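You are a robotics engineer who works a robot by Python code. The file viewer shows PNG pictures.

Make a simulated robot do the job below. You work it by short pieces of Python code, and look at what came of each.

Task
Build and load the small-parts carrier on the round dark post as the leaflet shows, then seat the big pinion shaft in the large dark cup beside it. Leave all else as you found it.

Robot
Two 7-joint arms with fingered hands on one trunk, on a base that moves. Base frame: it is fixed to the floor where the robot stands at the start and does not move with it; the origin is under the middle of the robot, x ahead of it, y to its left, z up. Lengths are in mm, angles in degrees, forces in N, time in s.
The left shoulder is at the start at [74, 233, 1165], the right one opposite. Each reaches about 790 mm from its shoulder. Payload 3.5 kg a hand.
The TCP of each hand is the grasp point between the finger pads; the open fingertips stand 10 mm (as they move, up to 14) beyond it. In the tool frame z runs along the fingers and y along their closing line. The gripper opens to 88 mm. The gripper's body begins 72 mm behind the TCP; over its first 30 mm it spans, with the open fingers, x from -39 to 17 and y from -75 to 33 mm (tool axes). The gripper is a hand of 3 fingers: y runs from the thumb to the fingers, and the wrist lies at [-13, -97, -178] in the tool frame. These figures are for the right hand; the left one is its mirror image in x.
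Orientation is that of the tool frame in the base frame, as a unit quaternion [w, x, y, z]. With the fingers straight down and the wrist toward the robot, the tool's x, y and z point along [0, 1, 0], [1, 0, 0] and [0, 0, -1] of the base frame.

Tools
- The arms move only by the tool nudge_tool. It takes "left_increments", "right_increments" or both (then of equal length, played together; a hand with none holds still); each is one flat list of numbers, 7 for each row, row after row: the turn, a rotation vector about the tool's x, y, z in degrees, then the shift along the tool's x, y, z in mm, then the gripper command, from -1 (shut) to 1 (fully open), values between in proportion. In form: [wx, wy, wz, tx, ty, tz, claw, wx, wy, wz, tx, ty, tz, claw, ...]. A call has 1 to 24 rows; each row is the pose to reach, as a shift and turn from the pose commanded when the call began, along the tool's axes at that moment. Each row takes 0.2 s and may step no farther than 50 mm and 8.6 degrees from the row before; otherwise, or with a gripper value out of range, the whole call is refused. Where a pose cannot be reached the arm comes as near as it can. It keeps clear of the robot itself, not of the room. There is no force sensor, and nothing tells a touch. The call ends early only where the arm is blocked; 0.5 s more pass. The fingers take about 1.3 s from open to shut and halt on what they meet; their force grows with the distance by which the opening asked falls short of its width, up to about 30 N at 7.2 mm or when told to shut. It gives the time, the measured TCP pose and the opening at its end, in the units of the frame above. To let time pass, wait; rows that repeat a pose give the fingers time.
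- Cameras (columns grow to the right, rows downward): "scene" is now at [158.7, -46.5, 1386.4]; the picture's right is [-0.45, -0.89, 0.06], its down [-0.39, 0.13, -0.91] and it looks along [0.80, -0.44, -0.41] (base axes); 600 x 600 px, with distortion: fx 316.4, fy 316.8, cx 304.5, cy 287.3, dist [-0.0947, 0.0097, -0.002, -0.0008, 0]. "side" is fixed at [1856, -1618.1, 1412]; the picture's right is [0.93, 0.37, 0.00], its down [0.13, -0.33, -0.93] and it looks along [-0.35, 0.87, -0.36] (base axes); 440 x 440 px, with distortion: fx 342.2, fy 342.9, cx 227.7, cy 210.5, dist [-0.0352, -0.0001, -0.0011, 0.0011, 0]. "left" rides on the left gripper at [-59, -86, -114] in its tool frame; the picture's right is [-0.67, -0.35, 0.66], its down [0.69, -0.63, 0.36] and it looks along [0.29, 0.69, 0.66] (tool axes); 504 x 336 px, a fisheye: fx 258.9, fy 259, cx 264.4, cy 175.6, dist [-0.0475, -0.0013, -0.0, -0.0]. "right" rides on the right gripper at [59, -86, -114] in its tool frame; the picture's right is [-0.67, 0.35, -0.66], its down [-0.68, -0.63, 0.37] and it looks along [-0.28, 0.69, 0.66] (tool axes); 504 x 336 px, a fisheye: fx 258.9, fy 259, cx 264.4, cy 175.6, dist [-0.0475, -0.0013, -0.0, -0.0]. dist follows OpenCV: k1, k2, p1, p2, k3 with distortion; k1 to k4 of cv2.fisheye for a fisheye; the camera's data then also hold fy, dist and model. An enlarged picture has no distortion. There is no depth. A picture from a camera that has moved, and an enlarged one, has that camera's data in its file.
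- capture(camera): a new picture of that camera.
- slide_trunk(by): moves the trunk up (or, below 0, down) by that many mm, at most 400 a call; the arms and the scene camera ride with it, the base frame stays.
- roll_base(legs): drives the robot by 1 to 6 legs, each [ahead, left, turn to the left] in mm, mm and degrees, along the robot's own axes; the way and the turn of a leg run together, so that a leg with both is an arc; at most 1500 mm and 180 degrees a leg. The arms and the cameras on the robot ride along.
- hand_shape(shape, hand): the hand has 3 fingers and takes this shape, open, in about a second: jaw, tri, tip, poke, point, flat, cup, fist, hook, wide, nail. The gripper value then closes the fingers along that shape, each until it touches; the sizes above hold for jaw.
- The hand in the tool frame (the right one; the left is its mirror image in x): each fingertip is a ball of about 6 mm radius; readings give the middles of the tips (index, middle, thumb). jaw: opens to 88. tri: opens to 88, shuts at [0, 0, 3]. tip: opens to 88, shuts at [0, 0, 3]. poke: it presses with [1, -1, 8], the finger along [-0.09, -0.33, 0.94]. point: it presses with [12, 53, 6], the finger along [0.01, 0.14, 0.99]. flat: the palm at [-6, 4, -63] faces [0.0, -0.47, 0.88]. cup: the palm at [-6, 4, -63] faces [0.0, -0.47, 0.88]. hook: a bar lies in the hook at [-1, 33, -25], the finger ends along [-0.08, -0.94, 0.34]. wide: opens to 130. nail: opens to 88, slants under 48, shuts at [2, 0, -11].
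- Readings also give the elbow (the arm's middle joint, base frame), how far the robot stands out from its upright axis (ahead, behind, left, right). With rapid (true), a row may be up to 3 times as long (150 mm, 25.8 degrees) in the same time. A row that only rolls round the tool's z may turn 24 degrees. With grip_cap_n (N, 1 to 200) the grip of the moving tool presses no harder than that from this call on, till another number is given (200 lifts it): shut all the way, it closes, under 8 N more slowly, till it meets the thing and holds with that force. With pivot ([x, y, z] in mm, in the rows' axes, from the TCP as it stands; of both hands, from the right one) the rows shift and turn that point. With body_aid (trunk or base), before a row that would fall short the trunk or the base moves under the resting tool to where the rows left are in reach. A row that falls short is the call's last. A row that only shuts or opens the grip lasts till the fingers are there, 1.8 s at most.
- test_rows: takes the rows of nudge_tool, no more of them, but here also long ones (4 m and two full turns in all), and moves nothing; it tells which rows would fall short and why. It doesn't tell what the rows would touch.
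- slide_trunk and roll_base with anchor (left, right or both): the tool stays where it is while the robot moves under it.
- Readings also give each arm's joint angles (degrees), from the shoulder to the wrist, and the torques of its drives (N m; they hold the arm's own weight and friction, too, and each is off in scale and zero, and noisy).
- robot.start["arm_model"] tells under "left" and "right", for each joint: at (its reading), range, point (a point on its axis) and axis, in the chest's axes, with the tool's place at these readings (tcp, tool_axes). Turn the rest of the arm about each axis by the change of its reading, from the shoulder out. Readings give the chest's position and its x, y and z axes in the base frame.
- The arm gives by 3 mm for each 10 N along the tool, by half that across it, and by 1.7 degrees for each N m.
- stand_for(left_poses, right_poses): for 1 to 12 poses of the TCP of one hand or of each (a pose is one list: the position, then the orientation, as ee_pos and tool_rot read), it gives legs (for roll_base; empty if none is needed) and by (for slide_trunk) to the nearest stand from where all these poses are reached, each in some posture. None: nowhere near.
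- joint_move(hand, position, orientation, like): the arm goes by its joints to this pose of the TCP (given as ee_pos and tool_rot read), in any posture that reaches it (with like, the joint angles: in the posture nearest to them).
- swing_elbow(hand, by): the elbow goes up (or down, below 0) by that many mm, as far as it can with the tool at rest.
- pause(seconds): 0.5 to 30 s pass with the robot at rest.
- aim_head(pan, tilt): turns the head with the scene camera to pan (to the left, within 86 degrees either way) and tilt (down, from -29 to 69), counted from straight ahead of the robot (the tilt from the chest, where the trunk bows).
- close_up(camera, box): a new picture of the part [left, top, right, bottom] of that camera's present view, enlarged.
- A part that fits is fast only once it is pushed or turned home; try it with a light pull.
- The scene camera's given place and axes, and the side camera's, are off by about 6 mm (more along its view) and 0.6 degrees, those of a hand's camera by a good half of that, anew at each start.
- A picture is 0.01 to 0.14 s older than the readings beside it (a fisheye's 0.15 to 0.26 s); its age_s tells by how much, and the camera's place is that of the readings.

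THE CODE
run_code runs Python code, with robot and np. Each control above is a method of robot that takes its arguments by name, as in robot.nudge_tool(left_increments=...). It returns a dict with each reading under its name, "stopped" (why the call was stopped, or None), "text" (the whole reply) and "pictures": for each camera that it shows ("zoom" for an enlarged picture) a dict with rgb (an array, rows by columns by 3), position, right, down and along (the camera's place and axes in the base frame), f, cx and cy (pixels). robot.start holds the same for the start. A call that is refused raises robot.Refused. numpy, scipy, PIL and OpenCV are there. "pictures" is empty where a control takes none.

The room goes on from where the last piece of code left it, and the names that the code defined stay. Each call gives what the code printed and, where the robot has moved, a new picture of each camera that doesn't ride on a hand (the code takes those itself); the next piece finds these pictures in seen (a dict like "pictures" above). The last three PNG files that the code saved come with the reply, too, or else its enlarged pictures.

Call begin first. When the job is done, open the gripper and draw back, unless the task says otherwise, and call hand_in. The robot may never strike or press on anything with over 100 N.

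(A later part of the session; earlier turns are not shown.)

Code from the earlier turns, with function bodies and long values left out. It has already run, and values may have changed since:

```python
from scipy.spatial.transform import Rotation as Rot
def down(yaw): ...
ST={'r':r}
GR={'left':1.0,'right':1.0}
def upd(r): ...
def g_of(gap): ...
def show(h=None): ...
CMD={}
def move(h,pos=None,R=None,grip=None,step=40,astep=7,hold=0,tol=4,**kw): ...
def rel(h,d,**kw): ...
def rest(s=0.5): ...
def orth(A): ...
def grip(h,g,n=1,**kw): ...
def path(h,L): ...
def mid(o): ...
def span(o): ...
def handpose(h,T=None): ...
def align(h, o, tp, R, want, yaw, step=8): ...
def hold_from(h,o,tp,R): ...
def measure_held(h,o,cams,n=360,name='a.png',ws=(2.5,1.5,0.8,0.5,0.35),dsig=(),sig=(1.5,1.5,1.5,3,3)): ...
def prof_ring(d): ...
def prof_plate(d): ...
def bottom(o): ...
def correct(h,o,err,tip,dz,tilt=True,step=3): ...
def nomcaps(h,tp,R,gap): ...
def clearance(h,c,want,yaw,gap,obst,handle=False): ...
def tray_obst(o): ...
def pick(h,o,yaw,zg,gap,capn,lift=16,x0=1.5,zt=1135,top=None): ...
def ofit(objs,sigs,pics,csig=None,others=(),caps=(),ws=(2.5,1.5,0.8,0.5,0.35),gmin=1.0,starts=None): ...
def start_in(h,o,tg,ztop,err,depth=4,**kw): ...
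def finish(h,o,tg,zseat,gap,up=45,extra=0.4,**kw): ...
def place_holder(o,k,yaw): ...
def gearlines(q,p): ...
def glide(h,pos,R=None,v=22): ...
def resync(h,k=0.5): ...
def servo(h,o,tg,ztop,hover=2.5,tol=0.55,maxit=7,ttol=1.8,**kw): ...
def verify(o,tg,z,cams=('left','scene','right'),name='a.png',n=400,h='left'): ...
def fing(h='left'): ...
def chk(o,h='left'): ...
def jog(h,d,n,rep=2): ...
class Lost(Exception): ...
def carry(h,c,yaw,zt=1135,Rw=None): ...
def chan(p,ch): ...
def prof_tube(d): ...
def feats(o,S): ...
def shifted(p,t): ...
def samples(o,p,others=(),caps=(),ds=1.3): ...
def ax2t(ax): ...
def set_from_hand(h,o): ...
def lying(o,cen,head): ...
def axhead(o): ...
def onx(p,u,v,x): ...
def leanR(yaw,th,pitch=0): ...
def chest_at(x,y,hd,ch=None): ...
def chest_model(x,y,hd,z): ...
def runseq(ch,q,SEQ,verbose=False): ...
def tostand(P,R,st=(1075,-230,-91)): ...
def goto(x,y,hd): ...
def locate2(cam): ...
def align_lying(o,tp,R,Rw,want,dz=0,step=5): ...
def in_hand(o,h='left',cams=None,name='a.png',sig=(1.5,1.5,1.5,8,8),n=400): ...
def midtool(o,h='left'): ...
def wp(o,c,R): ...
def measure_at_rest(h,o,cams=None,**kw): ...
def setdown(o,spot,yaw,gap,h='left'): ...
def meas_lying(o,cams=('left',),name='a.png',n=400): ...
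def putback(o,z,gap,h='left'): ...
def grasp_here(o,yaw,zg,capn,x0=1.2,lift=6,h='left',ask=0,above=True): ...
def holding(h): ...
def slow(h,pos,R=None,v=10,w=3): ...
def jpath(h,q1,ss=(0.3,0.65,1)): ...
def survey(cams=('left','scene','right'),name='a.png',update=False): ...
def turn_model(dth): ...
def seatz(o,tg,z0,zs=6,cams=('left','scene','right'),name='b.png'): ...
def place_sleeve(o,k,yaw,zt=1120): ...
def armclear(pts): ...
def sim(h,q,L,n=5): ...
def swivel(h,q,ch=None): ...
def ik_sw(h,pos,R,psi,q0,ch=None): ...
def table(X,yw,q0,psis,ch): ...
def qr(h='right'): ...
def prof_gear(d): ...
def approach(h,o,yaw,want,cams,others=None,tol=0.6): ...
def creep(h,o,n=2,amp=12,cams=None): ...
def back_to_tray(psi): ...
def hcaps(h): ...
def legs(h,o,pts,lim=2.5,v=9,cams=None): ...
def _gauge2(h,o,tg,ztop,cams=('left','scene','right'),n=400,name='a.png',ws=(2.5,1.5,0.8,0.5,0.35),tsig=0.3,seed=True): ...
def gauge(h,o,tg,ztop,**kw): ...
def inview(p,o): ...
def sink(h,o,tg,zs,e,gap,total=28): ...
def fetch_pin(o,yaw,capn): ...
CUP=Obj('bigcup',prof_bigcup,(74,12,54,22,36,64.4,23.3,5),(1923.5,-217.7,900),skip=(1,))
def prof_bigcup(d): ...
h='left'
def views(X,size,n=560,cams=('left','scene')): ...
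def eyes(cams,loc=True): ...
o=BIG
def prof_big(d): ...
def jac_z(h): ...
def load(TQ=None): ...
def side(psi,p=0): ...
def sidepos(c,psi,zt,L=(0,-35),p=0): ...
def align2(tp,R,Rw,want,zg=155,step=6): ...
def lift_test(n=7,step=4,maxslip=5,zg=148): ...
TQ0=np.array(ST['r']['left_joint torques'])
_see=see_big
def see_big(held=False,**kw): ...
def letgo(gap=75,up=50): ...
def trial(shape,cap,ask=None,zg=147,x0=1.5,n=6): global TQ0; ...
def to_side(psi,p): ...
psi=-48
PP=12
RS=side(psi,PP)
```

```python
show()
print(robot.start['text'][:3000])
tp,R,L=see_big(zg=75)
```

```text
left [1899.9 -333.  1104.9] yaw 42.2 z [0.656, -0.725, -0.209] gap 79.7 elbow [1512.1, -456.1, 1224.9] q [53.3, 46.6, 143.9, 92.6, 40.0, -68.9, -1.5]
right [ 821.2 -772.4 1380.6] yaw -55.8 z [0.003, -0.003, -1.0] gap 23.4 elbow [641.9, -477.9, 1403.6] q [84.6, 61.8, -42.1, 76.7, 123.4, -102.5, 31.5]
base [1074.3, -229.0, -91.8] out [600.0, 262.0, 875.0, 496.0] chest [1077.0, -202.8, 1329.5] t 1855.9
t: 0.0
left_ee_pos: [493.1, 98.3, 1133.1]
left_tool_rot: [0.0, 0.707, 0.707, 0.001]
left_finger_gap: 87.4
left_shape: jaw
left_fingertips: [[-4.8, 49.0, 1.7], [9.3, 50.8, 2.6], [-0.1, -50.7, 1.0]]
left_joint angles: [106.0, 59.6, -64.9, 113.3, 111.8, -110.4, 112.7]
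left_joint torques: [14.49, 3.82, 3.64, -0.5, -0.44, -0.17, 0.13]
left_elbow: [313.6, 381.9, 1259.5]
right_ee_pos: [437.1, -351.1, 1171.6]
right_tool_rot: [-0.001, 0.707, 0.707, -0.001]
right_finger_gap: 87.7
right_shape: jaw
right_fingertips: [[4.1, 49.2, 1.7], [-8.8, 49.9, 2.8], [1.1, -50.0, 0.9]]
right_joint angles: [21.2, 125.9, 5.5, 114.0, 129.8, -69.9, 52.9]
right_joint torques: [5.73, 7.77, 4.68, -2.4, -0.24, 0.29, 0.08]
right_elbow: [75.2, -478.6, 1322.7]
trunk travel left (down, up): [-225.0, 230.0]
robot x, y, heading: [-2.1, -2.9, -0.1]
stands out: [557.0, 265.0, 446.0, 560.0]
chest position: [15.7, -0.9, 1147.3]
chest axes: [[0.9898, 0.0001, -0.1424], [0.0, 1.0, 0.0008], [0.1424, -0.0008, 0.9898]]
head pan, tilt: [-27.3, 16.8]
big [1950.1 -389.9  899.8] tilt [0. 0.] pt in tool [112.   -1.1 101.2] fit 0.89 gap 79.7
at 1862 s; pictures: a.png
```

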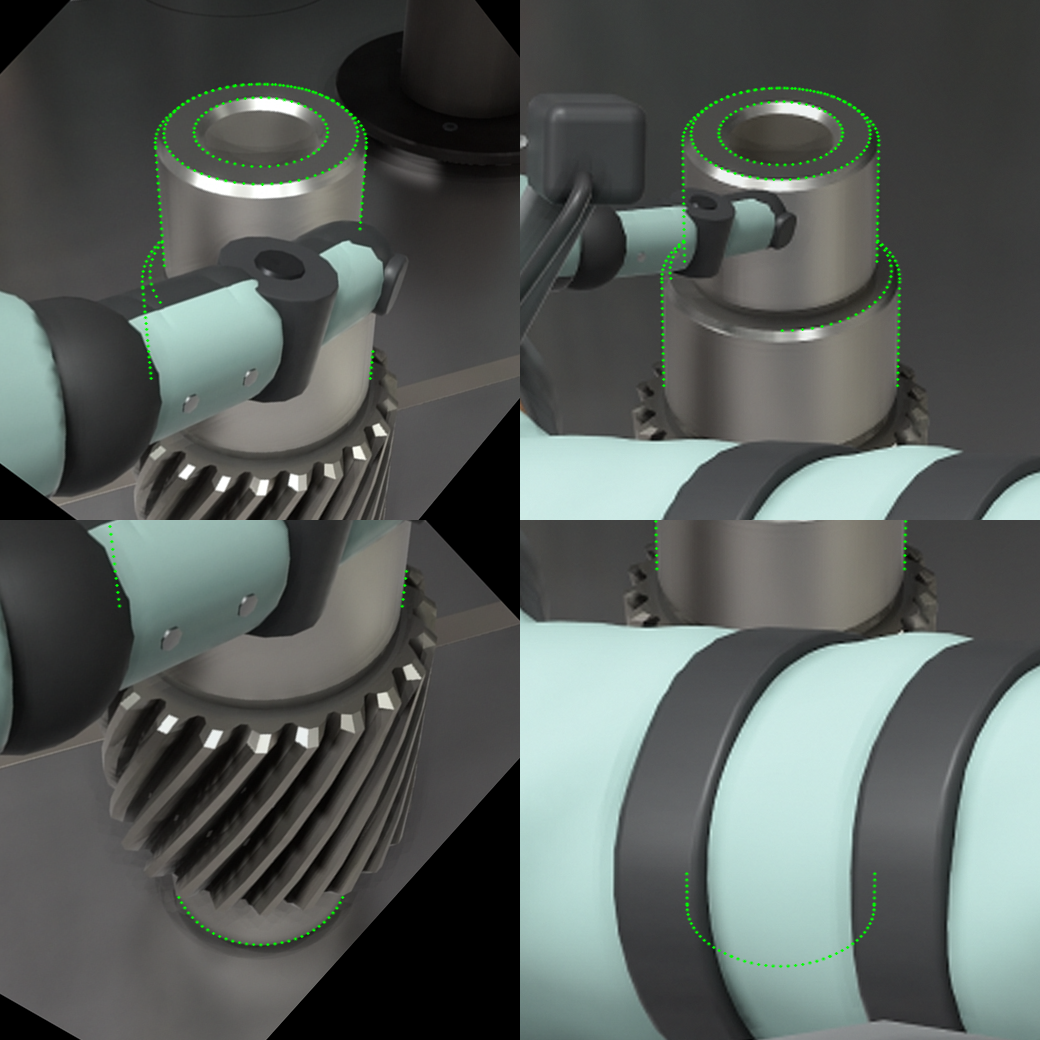

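```python
print(GR, ST['r']['left_shape']); fing()
grip(h,1.0,4); rest(); fing()
psi=-48; PP=12; RS=side(psi,PP)
path(h,[(sidepos(o.c,psi,1040,(0,45),PP),RS),(sidepos(o.c,psi,1030,(0,-8),PP),RS),(sidepos(o.c,psi,975,(0,-8),PP),RS),(sidepos(o.c,psi,975,(0,-22),PP),RS)])
```

```text
{'left': 1.0, 'right': -0.43181818181818177} jaw
   gap 79.7 [[-5.4, 50.5, 2.2], [8.4, 51.2, 2.9], [0.9, -50.8, 0.9]]
   gap 79.7 [[-5.4, 50.5, 2.2], [8.4, 51.2, 2.9], [0.9, -50.8, 0.9]]
[1921. -357. 1049.] {'clear': 724, 'endclear': 739, 'err': np.float64(0.0), 'q': array([ 46.,  44., 147.,  78.,  46., -57., -12.]), 'elbow': array([1511., -437., 1188.])}
[1955. -396. 1028.] {'clear': 741, 'endclear': 762, 'err': np.float64(0.0), 'q': array([ 42.,  45., 146.,  61.,  50., -43., -24.]), 'elbow': array([1522., -416., 1180.])}
[1955. -396.  973.] {'clear': 767, 'endclear': 801, 'err': np.float64(0.0), 'q': array([ 31.,  43., 147.,  45.,  67., -37., -39.]), 'elbow': array([1523., -374., 1146.])}
[1964. -406.  970.] {'clear': 803, 'endclear': 817, 'err': np.float64(0.0), 'q': array([ 28.,  45., 147.,  37.,  73., -33., -47.]), 'elbow': array([1532., -361., 1147.])}
at 1866 s; pictures: scene, side
```

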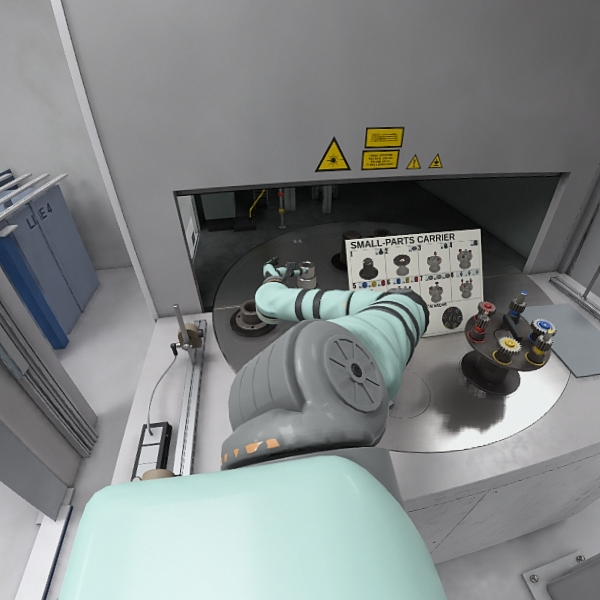

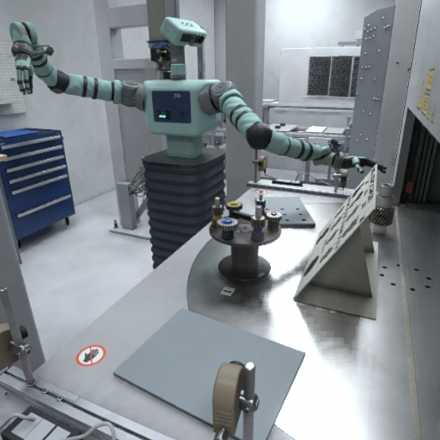

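```python
upd(robot.hand_shape(shape='jaw',hand='left')); GR[h]=1.0; rest(); fing()
grip(h,0.5,3); fing(); grip(h,1.0,3); fing()
upd(robot.hand_shape(shape='wide',hand='left')); GR[h]=1.0; rest(); fing()
upd(robot.hand_shape(shape='jaw',hand='left')); GR[h]=1.0; rest(); fing()
print(ST['r']['text'])
```

```text
gap 79.7 [[-5.4, 50.5, 2.2], [8.4, 51.2, 2.9], [0.9, -50.8, 0.9]]
   gap 68.0 [[-5.0, 39.0, 2.6], [8.9, 39.2, 4.1], [-0.1, -39.6, 2.6]]
   gap 81.8 [[-5.2, 48.9, 2.2], [9.0, 49.4, 3.0], [0.3, -50.2, 1.5]]
   gap 129.1 [[-4.8, 69.8, -12.3], [9.3, 70.6, -10.8], [0.0, -71.0, -13.5]]
   gap 81.5 [[-5.1, 48.5, 3.3], [9.0, 49.5, 2.6], [0.1, -50.0, 1.2]]
t: 1878.8
left_ee_pos: [1899.8, -333.1, 1105.1]
left_tool_rot: [0.574, 0.314, 0.711, -0.256]
left_finger_gap: 81.5
left_shape: jaw
left_fingertips: [[-5.1, 48.5, 3.3], [9.0, 49.5, 2.6], [0.1, -50.0, 1.2]]
left_joint angles: [53.3, 46.6, 143.9, 92.6, 40.0, -68.9, -1.5]
left_joint torques: [6.01, 8.68, -3.74, 2.62, 0.51, -0.01, 0.13]
left_elbow: [1512.1, -456.1, 1224.9]
right_ee_pos: [821.0, -772.5, 1380.5]
right_tool_rot: [0.002, 0.956, 0.295, 0.002]
right_finger_gap: 23.4
right_shape: jaw
right_fingertips: [[5.5, 19.4, 2.9], [-9.9, 17.8, 4.0], [0.4, -19.4, 3.2]]
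right_joint angles: [84.6, 61.8, -42.1, 76.7, 123.4, -102.5, 31.5]
right_joint torques: [14.14, 4.06, 5.05, 1.22, -0.06, 0.38, 0.11]
right_elbow: [641.9, -477.9, 1403.6]
trunk travel left (down, up): [-404.0, 51.0]
robot x, y, heading: [1074.3, -229.0, -91.8]
stands out: [600.0, 262.0, 873.0, 496.0]
chest position: [1076.9, -202.8, 1329.5]
chest axes: [[-0.0243, -0.9997, -0.0094], [0.9997, -0.0243, -0.0008], [0.0006, -0.0094, 1.0]]
head pan, tilt: [80.0, 35.0]
at 1879 s; pictures: scene, side
```

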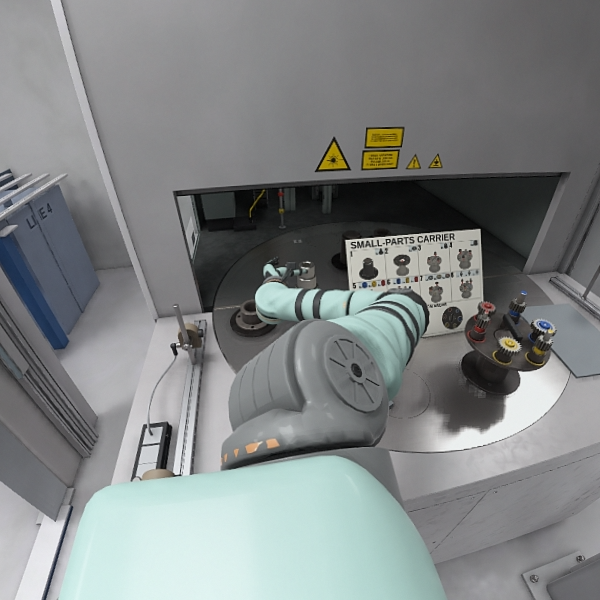

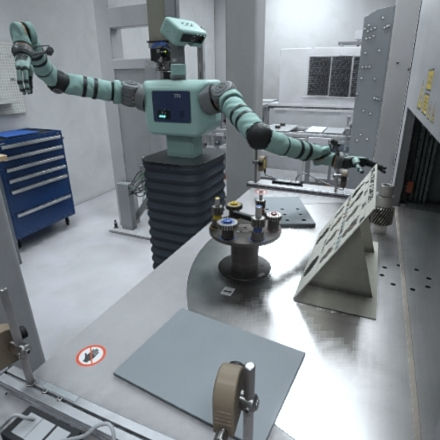

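```python
upd(robot.hand_shape(shape='wide',hand='left')); GR[h]=1.0; rest()
move(h,sidepos(o.c,psi,1040,(0,45),PP),RS,step=15,tol=12); rest()
tp,R,L=see_big(zg=130,quiet=False,name=None)
align2(tp,R,RS,[0,0,-5],zg=125,step=8); rest()
tp,R,L=see_big(zg=125,name='a.png')
align2(tp,R,RS,[0,0,-8],zg=80,step=8); rest()
tp,R,L=see_big(zg=80,name='b.png'); show('left')
```

```text
big [1949.4 -389.5  899.9] tilt [0. 0.] pt in tool [ 9.1 -0.5 48.5] fit 0.88 gap 129.8
big [1949.8 -389.1  900.2] tilt [0. 0.] pt in tool [ 1.2  1.9 -5.5] fit 0.78 gap 129.8
big [1950.  -389.4  900. ] tilt [0. 0.] pt in tool [-0.1  0.1 -7.9] fit 0.88 gap 129.8
left [1954.  -395.6  979.1] yaw 42.2 z [0.657, -0.725, -0.208] gap 129.8 elbow [1498.4, -350.2, 1110.0] q [21.4, 33.8, 117.4, 47.2, 81.5, -21.6, -27.1]
base [1074.3, -229.0, -91.8] out [600.0, 262.0, 936.0, 496.0] chest [1077.5, -201.0, 1329.3] t 1889.4
at 1889 s; pictures: scene, side, a.png, b.png
```

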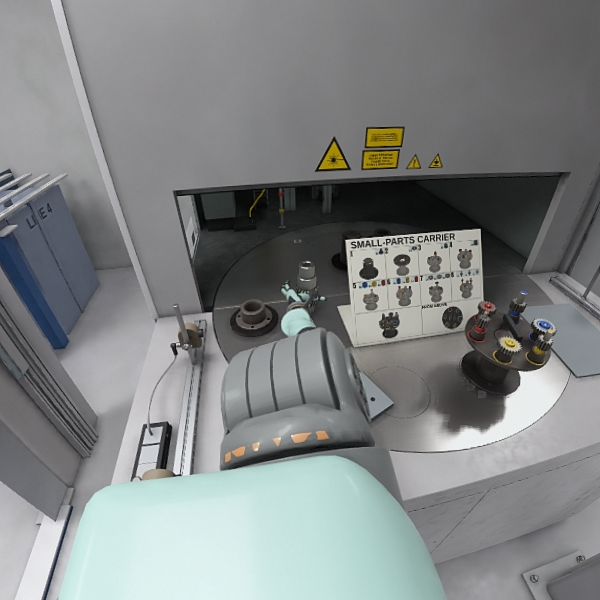

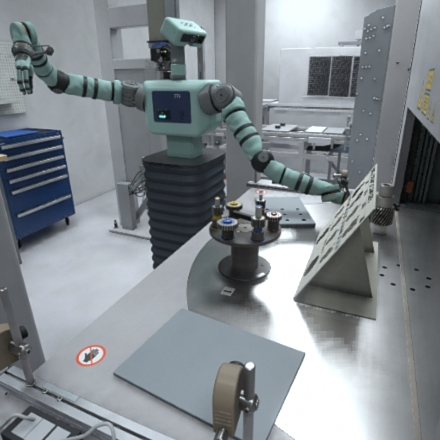

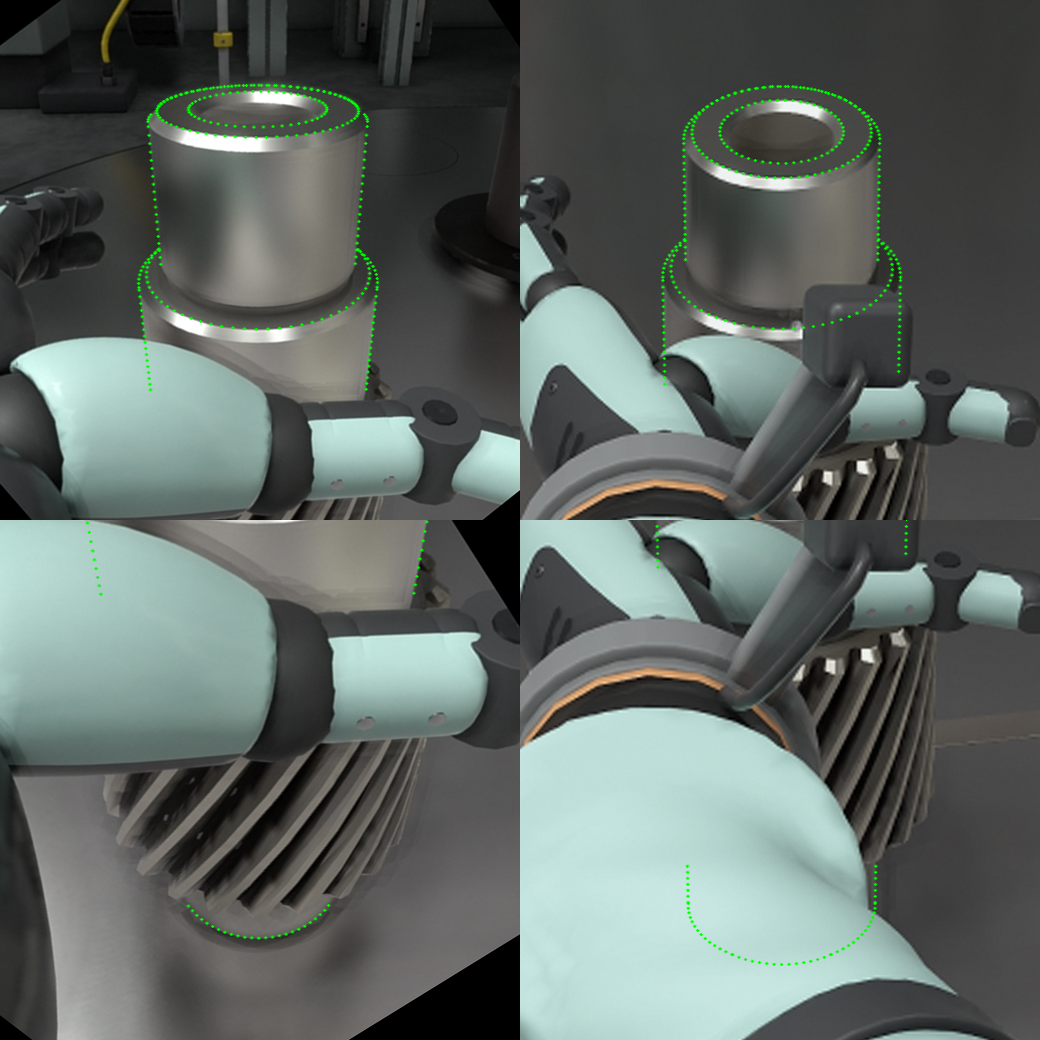

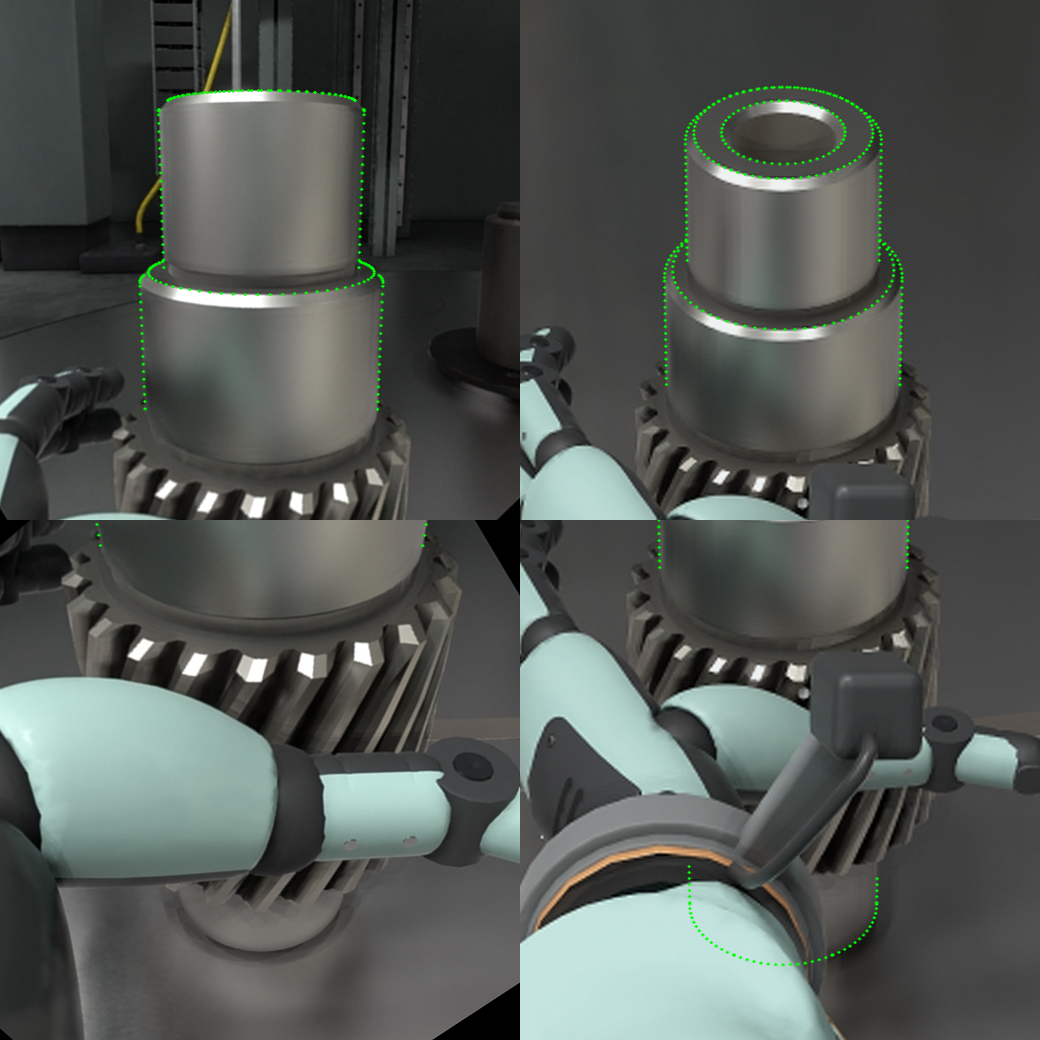

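```python
align2(tp,R,RS,[0,0,-19],zg=78,step=3); rest()
tp,R,L=see_big(zg=78,name=None); TQ0=np.array(ST['r']['left_joint torques'])
grip(h,-1,5,grip_cap_n=8); rest(1); fing(); tp,R,L=see_big(zg=78,name='a.png'); print(load())
grip(h,-1,5,grip_cap_n=200); rest(1); fing(); tp,R,L=see_big(zg=78,name='b.png'); print(load())
```

```text
big [1950.  -389.8  900.1] tilt [0. 0.] pt in tool [  1.1  -0.6 -19.4] fit 0.84 gap 129.8
   gap 92.3 [[-4.3, 48.6, 3.1], [9.7, 33.7, 3.1], [0.7, -58.6, -4.1]]
big [1948.9 -389.7  900.2] tilt [0. 0.] pt in tool [  1.1  -1.  -18.7] fit 0.85 gap 92.3
[ 2.5 -2.2 -0.7]
   gap 57.1 [[-4.9, 31.2, 3.3], [10.0, 28.9, 5.2], [1.7, -42.4, 2.2]]
big [1949.  -389.8  899.8] tilt [0. 0.] pt in tool [  0.5  -2.5 -18.2] fit 0.87 gap 57.1
[-3.8 -4.7  3.2]
at 1897 s; pictures: scene, side, a.png, b.png
```

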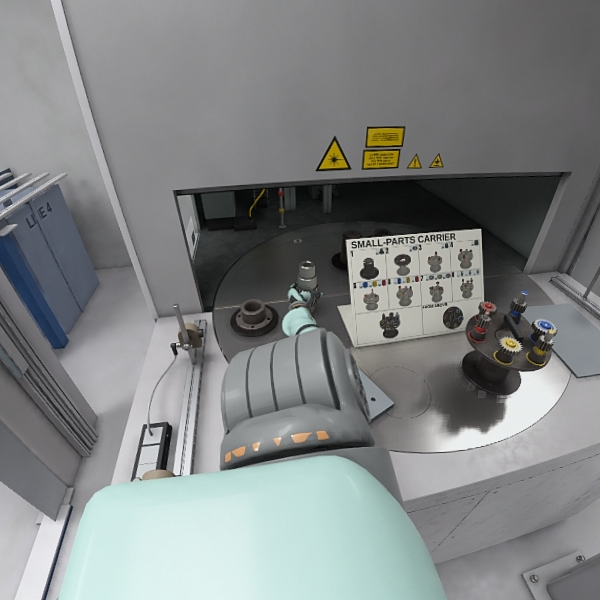

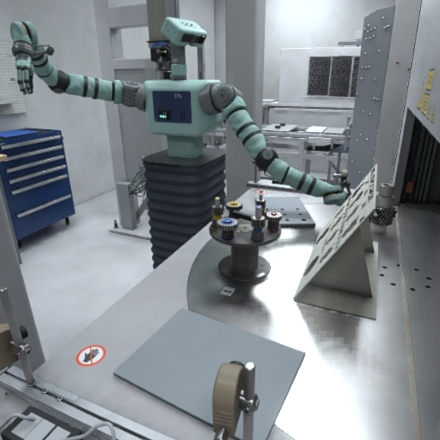

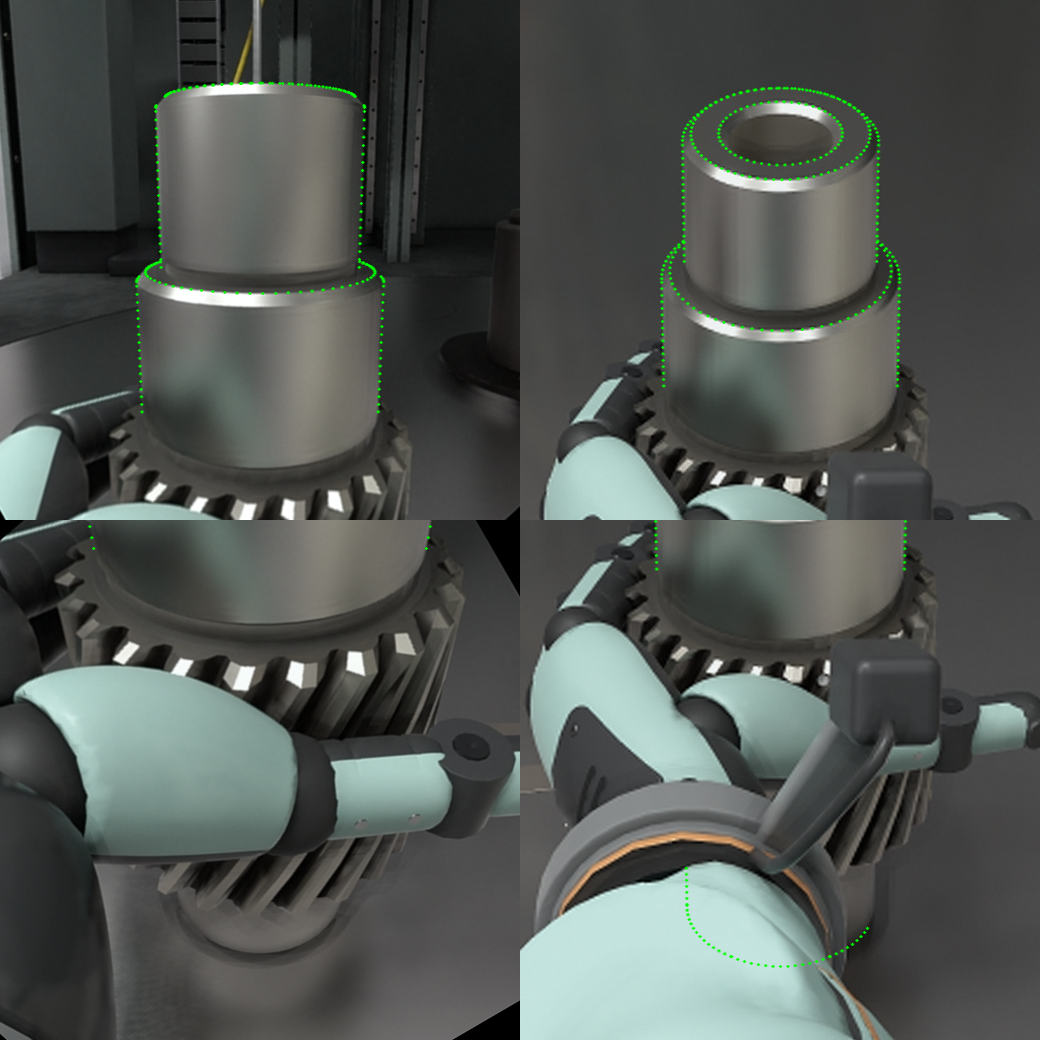

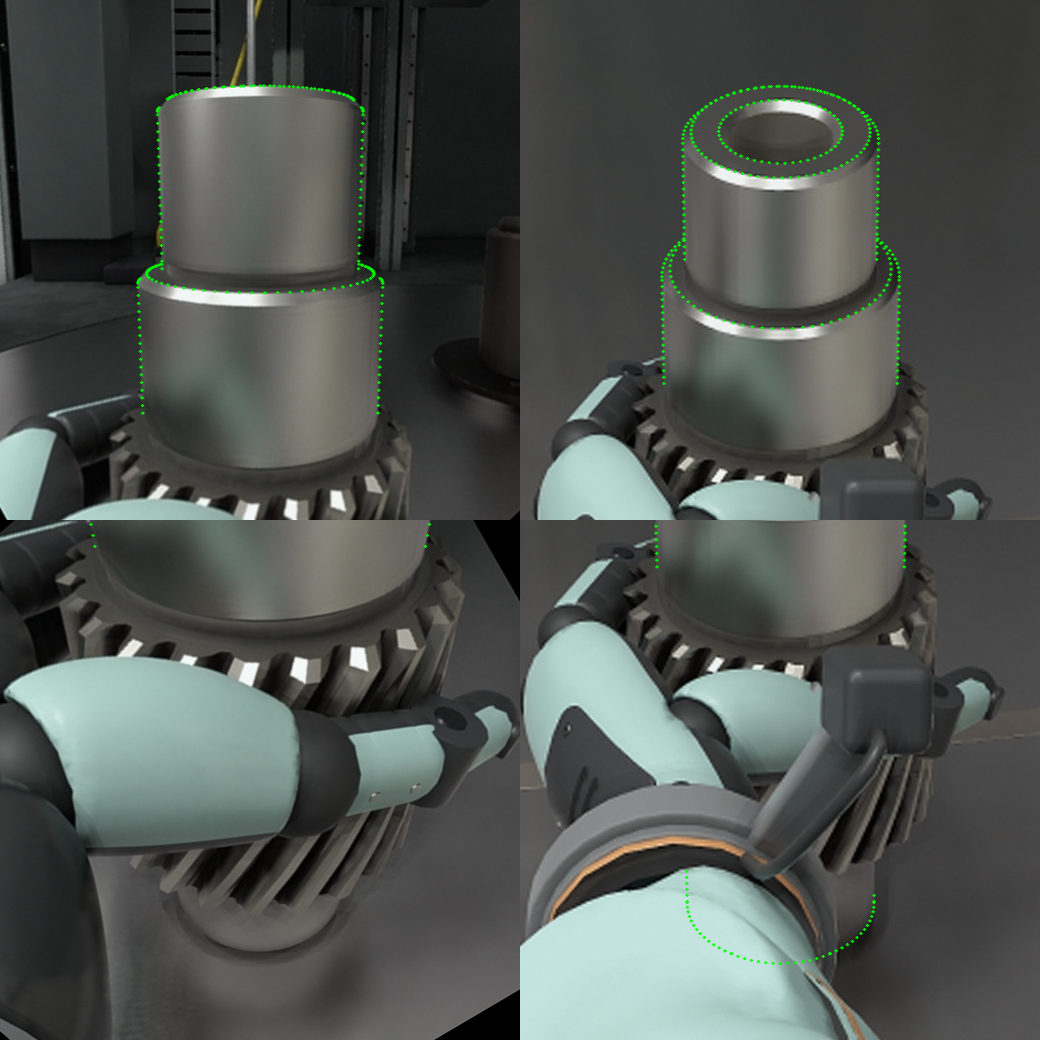

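```python
up=lift_test(n=8,step=4,maxslip=12,zg=78)
```

```text
big [1948.8 -390.8  899.7] tilt [ 0.  -0.2] pt in tool [  1.1  -2.4 -18.1] fit 0.86 gap 56.3
   load [ 3.1 -4.1  8.1] sag 1.4 slip [0.7 0.  0. ] [[-4.0, 31.0, 3.3], [10.0, 28.9, 5.2], [3.3, -43.3, 2.5]]
big [1949.6 -390.3  901.3] tilt [0.8 0.8] pt in tool [  2.8  -1.9 -17.9] fit 0.89 gap 58.5
   load [13.4 -2.  14.1] sag 3.5 slip [2.4 0.6 0.2] [[-3.6, 31.9, 3.0], [11.1, 29.1, 5.8], [5.4, -43.0, 3.0]]
big [1949.6 -384.5  902.6] tilt [4.7 1.7] pt in tool [  4.7  -1.7 -18.2] fit 0.74 gap 58.5
   load [13.8 -3.5 18.4] sag 3.7 slip [ 4.2  0.7 -0.1] [[-3.6, 31.9, 3.0], [11.1, 29.1, 5.8], [10.6, -42.0, 1.1]]
big [1949.9 -381.8  905.4] tilt [6.5 2.1] pt in tool [  5.2  -1.3 -18.5] fit 0.89 gap 58.5
   load [13.  -2.9 20.2] sag 5.2 slip [ 4.7  1.1 -0.4] [[-3.6, 31.9, 3.0], [11.1, 29.1, 5.8], [11.1, -41.9, 0.9]]
at 1906 s; pictures: scene, side, a.png
```

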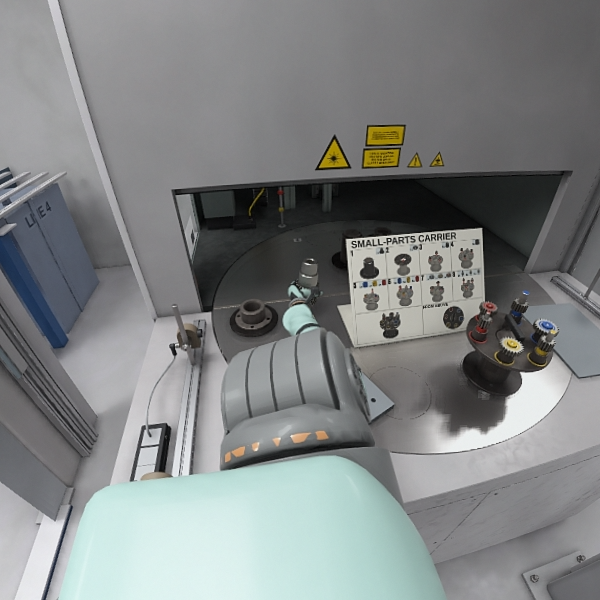

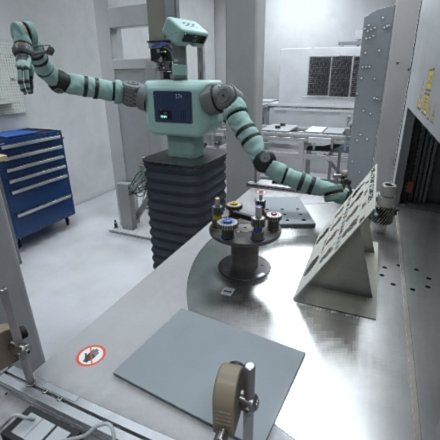

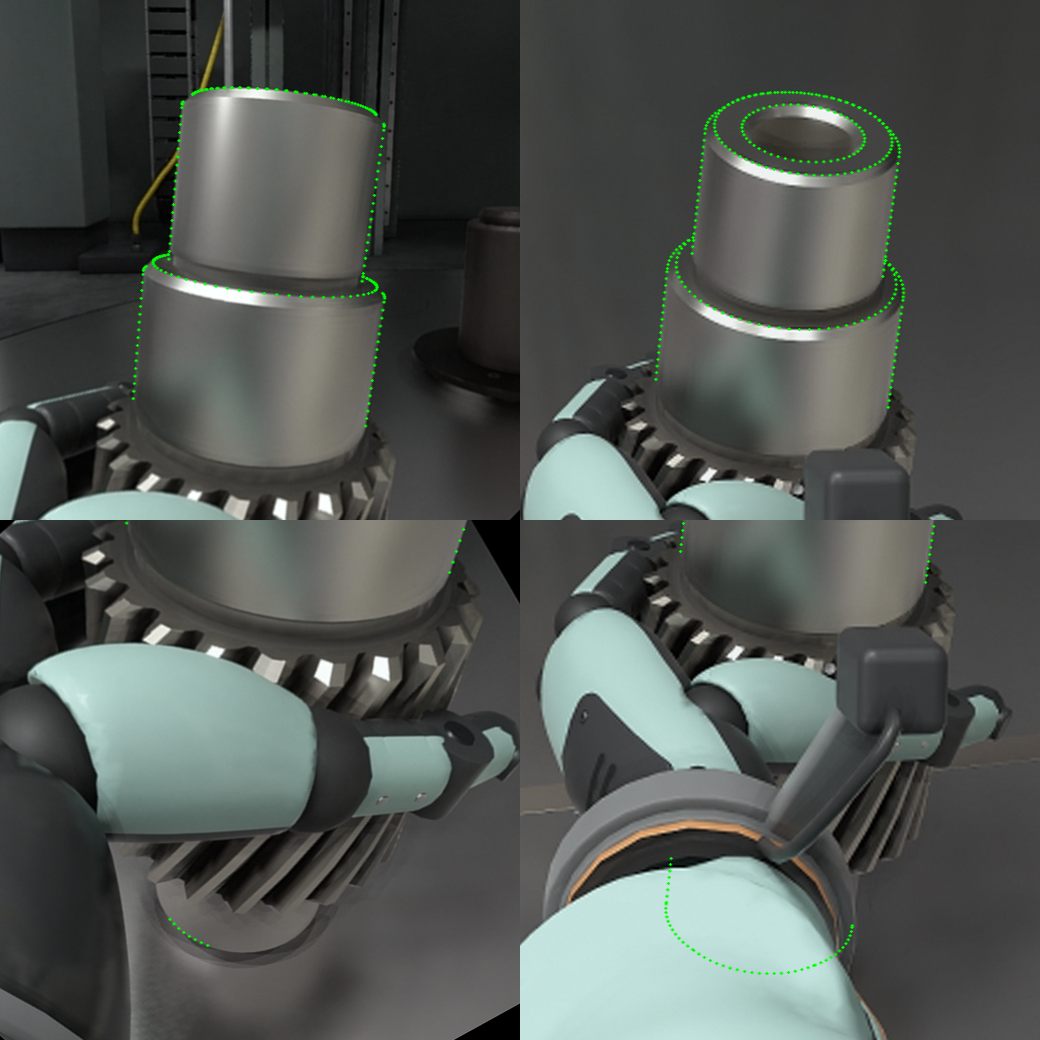

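```python
def st(name='a.png',zg=78):
    tp,R,L=see_big(True,zg=zg,name=name,starts=[(0,0,0),(0,0,-2),(0,0,-4)])
    print('   load',load(),'sag',np.round(CMD[h][0]-ST['r']['left_ee_pos'],1),'axis in tool',np.round(R.T@o.R()[:,2],3),ST['r']['left_fingertips'],'t',ST['r']['t'])
    return tp,R,L
for i in range(2):
    rel(h,[0,0,4],step=1,tol=40); rest(1); tp,R,L=st()
rest(3); tp,R,L=st('b.png')
```

```text
big [1949.4 -381.4  909.6] tilt [6.7 2.2] pt in tool [  5.3  -1.4 -18.5] fit 0.91 gap 58.5
   load [10.5 -3.2 21.3] sag [-1.3  1.2  4.2] axis in tool [-0.995 -0.052 -0.081] [[-3.6, 31.9, 3.0], [11.1, 29.1, 5.8], [11.1, -41.9, 0.9]] t 1908.4
big [1949.1 -380.3  914.1] tilt [6.8 2.2] pt in tool [  5.3  -1.4 -18.5] fit 0.88 gap 58.5
   load [10.  -2.9 21.7] sag [0.  0.1 4.2] axis in tool [-0.995 -0.054 -0.079] [[-3.0, 33.4, 3.0], [11.1, 29.1, 5.8], [11.1, -41.9, 0.9]] t 1910.8
big [1949.  -380.2  914.1] tilt [6.8 2.2] pt in tool [  5.3  -1.4 -18.5] fit 0.88 gap 58.5
   load [14.6 -3.8 19.4] sag [0.  0.1 4.2] axis in tool [-0.995 -0.054 -0.079] [[-3.0, 33.4, 3.0], [11.1, 29.1, 5.8], [11.1, -41.9, 0.9]] t 1913.8
at 1914 s; pictures: scene, side, a.png, b.png
```

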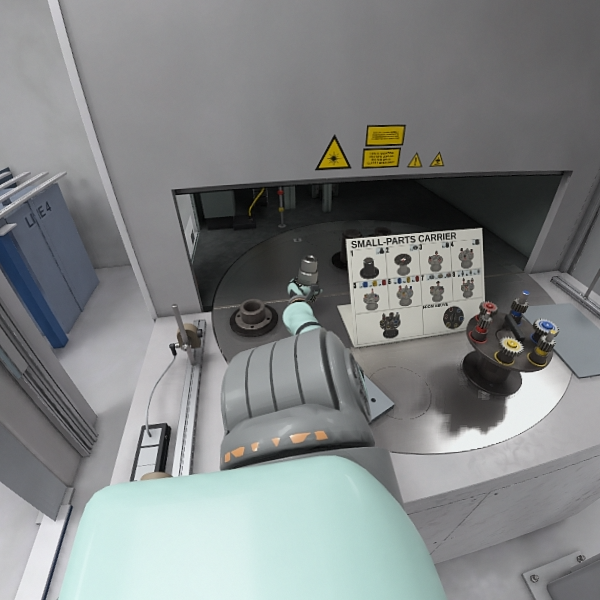

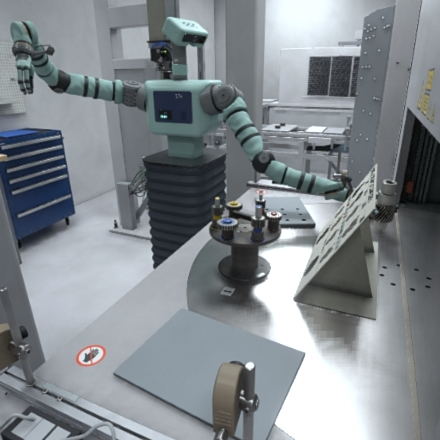

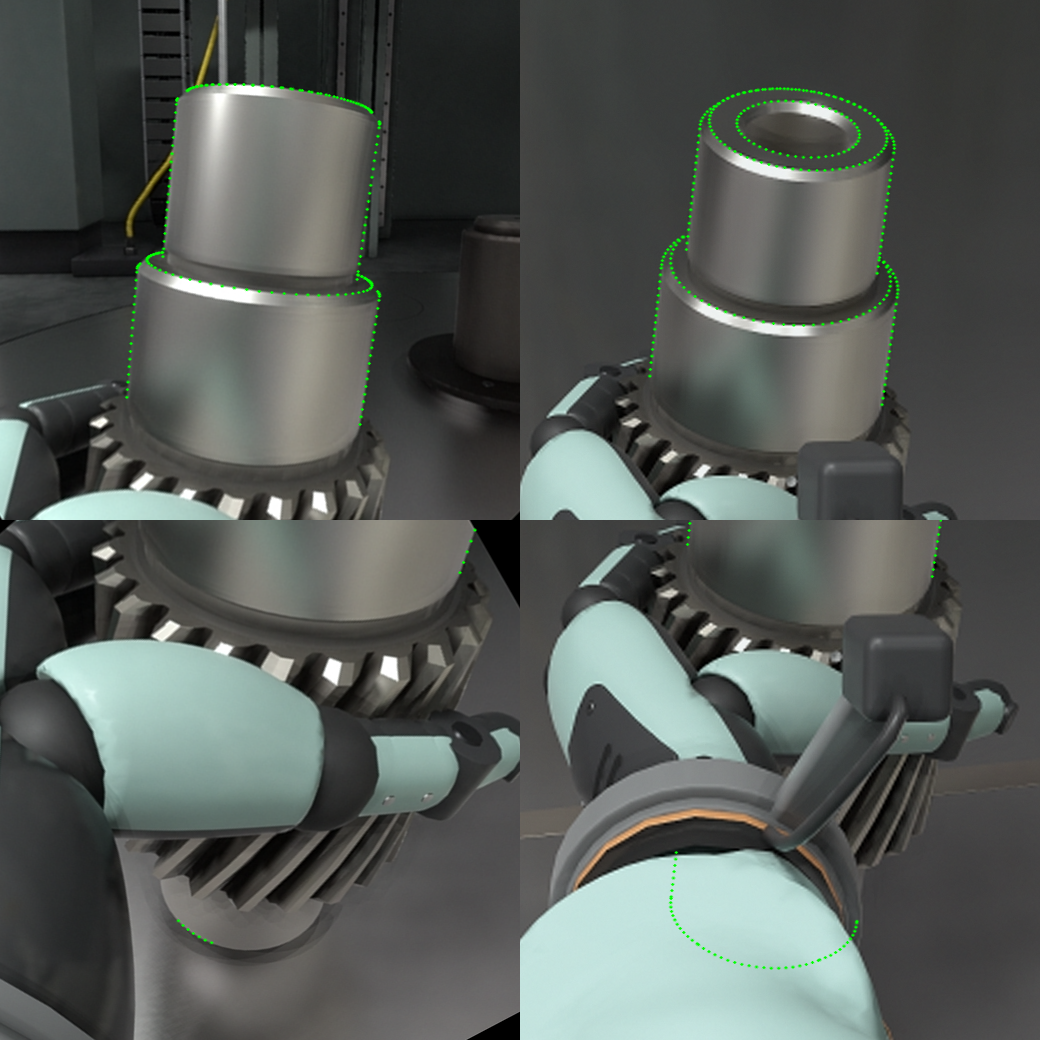

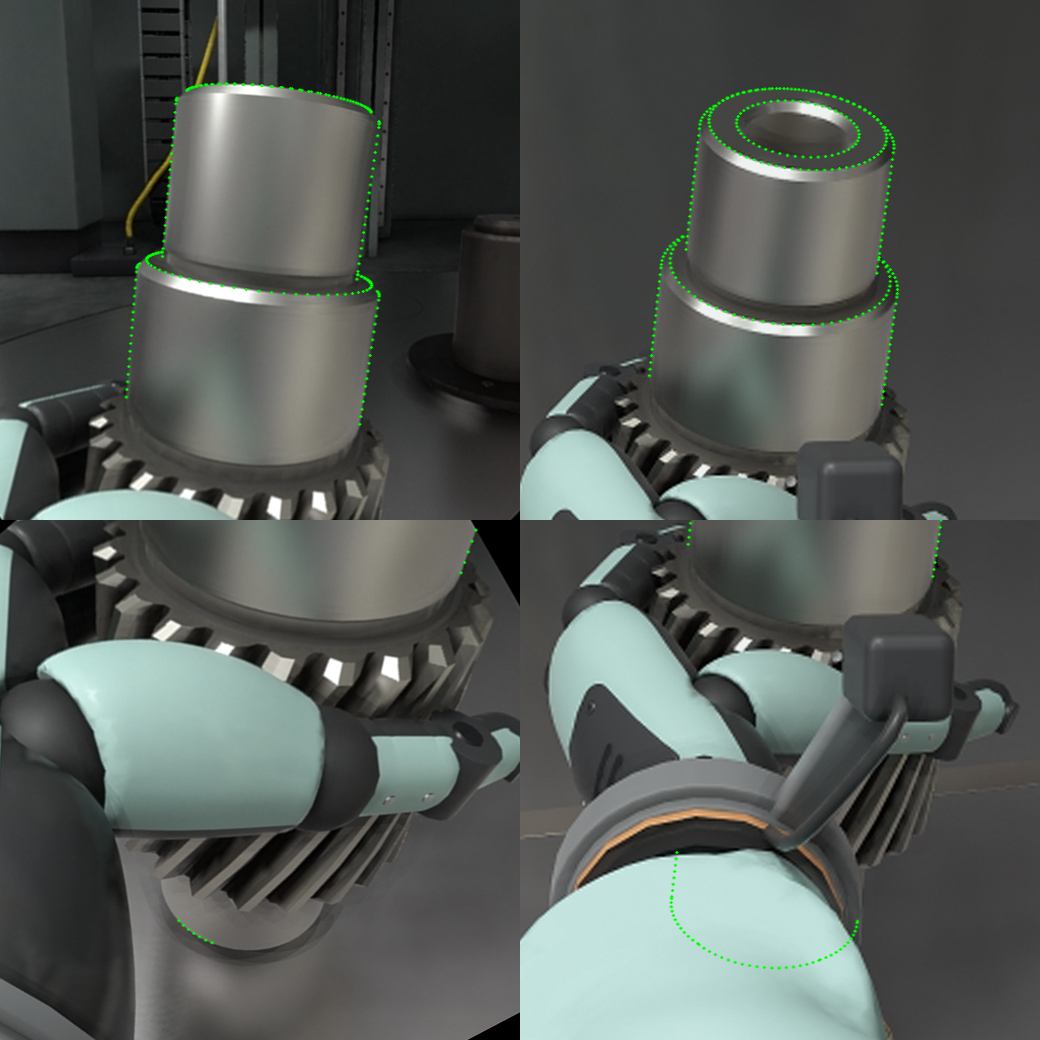

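```python
def plan_big(bottom,yaw=0):
    # commanded pose that brings the held shaft upright with its bottom centre at `bottom`
    p0,R0=CMD[h]; ax=o.R()[:,2]; w=np.cross(ax,[0,0,1.]); w=w/max(np.linalg.norm(w),1e-9)*np.arccos(np.clip(ax[2],-1,1))
    Q=Rot.from_rotvec([0,0,np.radians(yaw)]).as_matrix()@Rot.from_rotvec(w).as_matrix()
    return np.array(bottom,float)+Q@(tp-o.c)+(p0-tp),orth(Q@R0)
print(CUP.c)
c0=o.c+o.R()[:,2]*78
for yaw in (0,10,-10):
    print('yaw',yaw)
    path(h,[plan_big([c0[0],c0[1],912],0),plan_big([1938,-335,912],yaw/2),plan_big([1938,-335,975],yaw/2),plan_big([*CUP.c[:2],975],yaw),plan_big([*CUP.c[:2],925],yaw)])
print(robot.start['arm_model']['left'])
```

```text
[1923.539 -217.578  900.368]
yaw 0
[1964. -403.  998.] {'clear': 807, 'endclear': 812, 'err': np.float64(0.0), 'q': array([ 23.,  34., 118.,  49.,  85., -25., -24.]), 'elbow': array([1506., -355., 1109.])}
[1950. -349.  998.] {'clear': 813, 'endclear': 824, 'err': np.float64(0.0), 'q': array([ 19.,  30., 118.,  58.,  78., -30.,  -7.]), 'elbow': array([1490., -334., 1089.])}
[1950. -349. 1061.] {'clear': 793, 'endclear': 793, 'err': np.float64(0.0), 'q': array([ 25.,  30., 120.,  73.,  55., -38.,  15.]), 'elbow': array([1488., -368., 1102.])}
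[1936. -231. 1061.] {'clear': 802, 'endclear': 855, 'err': np.float64(0.0), 'q': array([ 13.,  30., 126.,  75.,  65., -51.,  23.]), 'elbow': array([1493., -300., 1082.])}
[1936. -231. 1011.] {'clear': 856, 'endclear': 860, 'err': np.float64(0.0), 'q': array([ 10.,  30., 128.,  64.,  75., -47.,   8.]), 'elbow': array([1493., -287., 1080.])}
yaw 10
[1964. -403.  998.] {'clear': 807, 'endclear': 812, 'err': np.float64(0.0), 'q': array([ 23.,  34., 118.,  49.,  85., -25., -24.]), 'elbow': array([1506., -355., 1109.])}
[1951. -347.  998.] {'clear': 809, 'endclear': 809, 'err': np.float64(0.0), 'q': array([ 21.,  29., 120.,  59.,  78., -25., -13.]), 'elbow': array([1486., -349., 1092.])}
[1951. -347. 1061.] {'clear': 771, 'endclear': 771, 'err': np.float64(0.0), 'q': array([ 31.,  32., 124.,  73.,  53., -35.,   9.]), 'elbow': array([1488., -391., 1115.])}
[1938. -229. 1061.] {'clear': 777, 'endclear': 816, 'err': np.float64(0.0), 'q': array([ 22.,  32., 132.,  78.,  55., -43.,  17.]), 'elbow': array([1496., -346., 1098.])}
[1938. -229. 1011.] {'clear': 819, 'endclear': 835, 'err': np.float64(0.0), 'q': array([ 17.,  30., 132.,  68.,  69., -37.,   3.]), 'elbow': array([1490., -323., 1086.])}
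yaw -10
[1964. -403.  998.] {'clear': 807, 'endclear': 812, 'err': np.float64(0.0), 'q': array([ 23.,  34., 118.,  49.,  85., -25., -24.]), 'elbow': array([1506., -355., 1109.])}
[1949. -350.  998.] {'clear': 816, 'endclear': 840, 'err': np.float64(0.0), 'q': array([ 16.,  31., 117.,  56.,  79., -36.,  -3.]), 'elbow': array([1495., -319., 1088.])}
[1949. -350. 1061.] {'clear': 815, 'endclear': 815, 'err': np.float64(0.0), 'q': array([ 20.,  30., 117.,  71.,  59., -42.,  19.]), 'elbow': array([1490., -345., 1093.])}
[1933. -233. 1061.] {'clear': 827, 'endclear': 863, 'err': np.float64(0.0), 'q': array([  4.,  31., 122.,  69.,  76., -58.,  24.]), 'elbow': array([1499., -258., 1081.])}
[1933. -233. 1011.] {'clear': 863, 'endclear': 863, 'err': np.float64(0.0), 'q': array([  3.,  32., 125.,  57.,  83., -56.,  10.]), 'elbow': array([1503., -250., 1084.])}
{'at': [106.03, 59.63, -64.94, 113.35, 111.85, -110.37, 112.71], 'range': [[-66.0, 170.0], [-23.0, 147.0], [-147.0, 147.0], [2.0, 144.0], [-164.0, 164.0], [-164.0, 164.0], [-172.0, 172.0]], 'point': [[36.8, 173.9, 0.7], [55.9, 233.8, 25.0], [119.9, 286.6, 60.8], [282.7, 386.5, 154.4], [320.7, 303.7, 184.4], [349.9, 114.3, 217.2], [389.0, 114.2, 178.5]], 'axis': [[0.0007, -0.9556, -0.2948], [-0.2787, -0.2833, 0.9177], [-0.7082, -0.5847, -0.3956], [0.5271, -0.0653, -0.8473], [-0.1504, 0.9741, -0.1687], [-0.9173, 0.3344, -0.2162], [-0.7107, 0.001, 0.7035]], 'slides': [False, False, False, False, False, False, False], 'tcp': [471.4, 101.4, 55.2], 'tool_axes': [[0.0003, 1.0, -0.0011], [0.9896, -0.0001, 0.1442], [0.1442, -0.0011, -0.9896]]}
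at 1914 s; pictures: none, as the robot has not moved
```

```python
p,Rw=plan_big([c0[0],c0[1],911],0); slow(h,p,Rw,v=1.5,w=0.6); rest(1); tp,R,L=st(); show('left')
```

```text
big [1950.7 -388.7  910.6] tilt [0.8 0.3] pt in tool [  5.6  -1.2 -18.6] fit 0.86 gap 58.6
   load [12.6 -3.3 20.9] sag [-0.9 -0.9  5. ] axis in tool [-0.996 -0.058 -0.071] [[-3.0, 33.4, 3.0], [11.1, 29.1, 5.8], [12.3, -42.0, 0.8]] t 1918.1
left [1965.  -402.1  991.8] yaw 41.7 z [0.66, -0.746, -0.084] gap 58.6 elbow [1502.7, -345.3, 1114.8] q [21.9, 35.5, 119.2, 44.8, 91.9, -25.7, -30.5]
base [1074.3, -229.0, -91.8] out [601.0, 262.0, 929.0, 490.0] chest [1085.2, -204.5, 1329.9] t 1918.1
at 1918 s; pictures: scene, side, a.png
```

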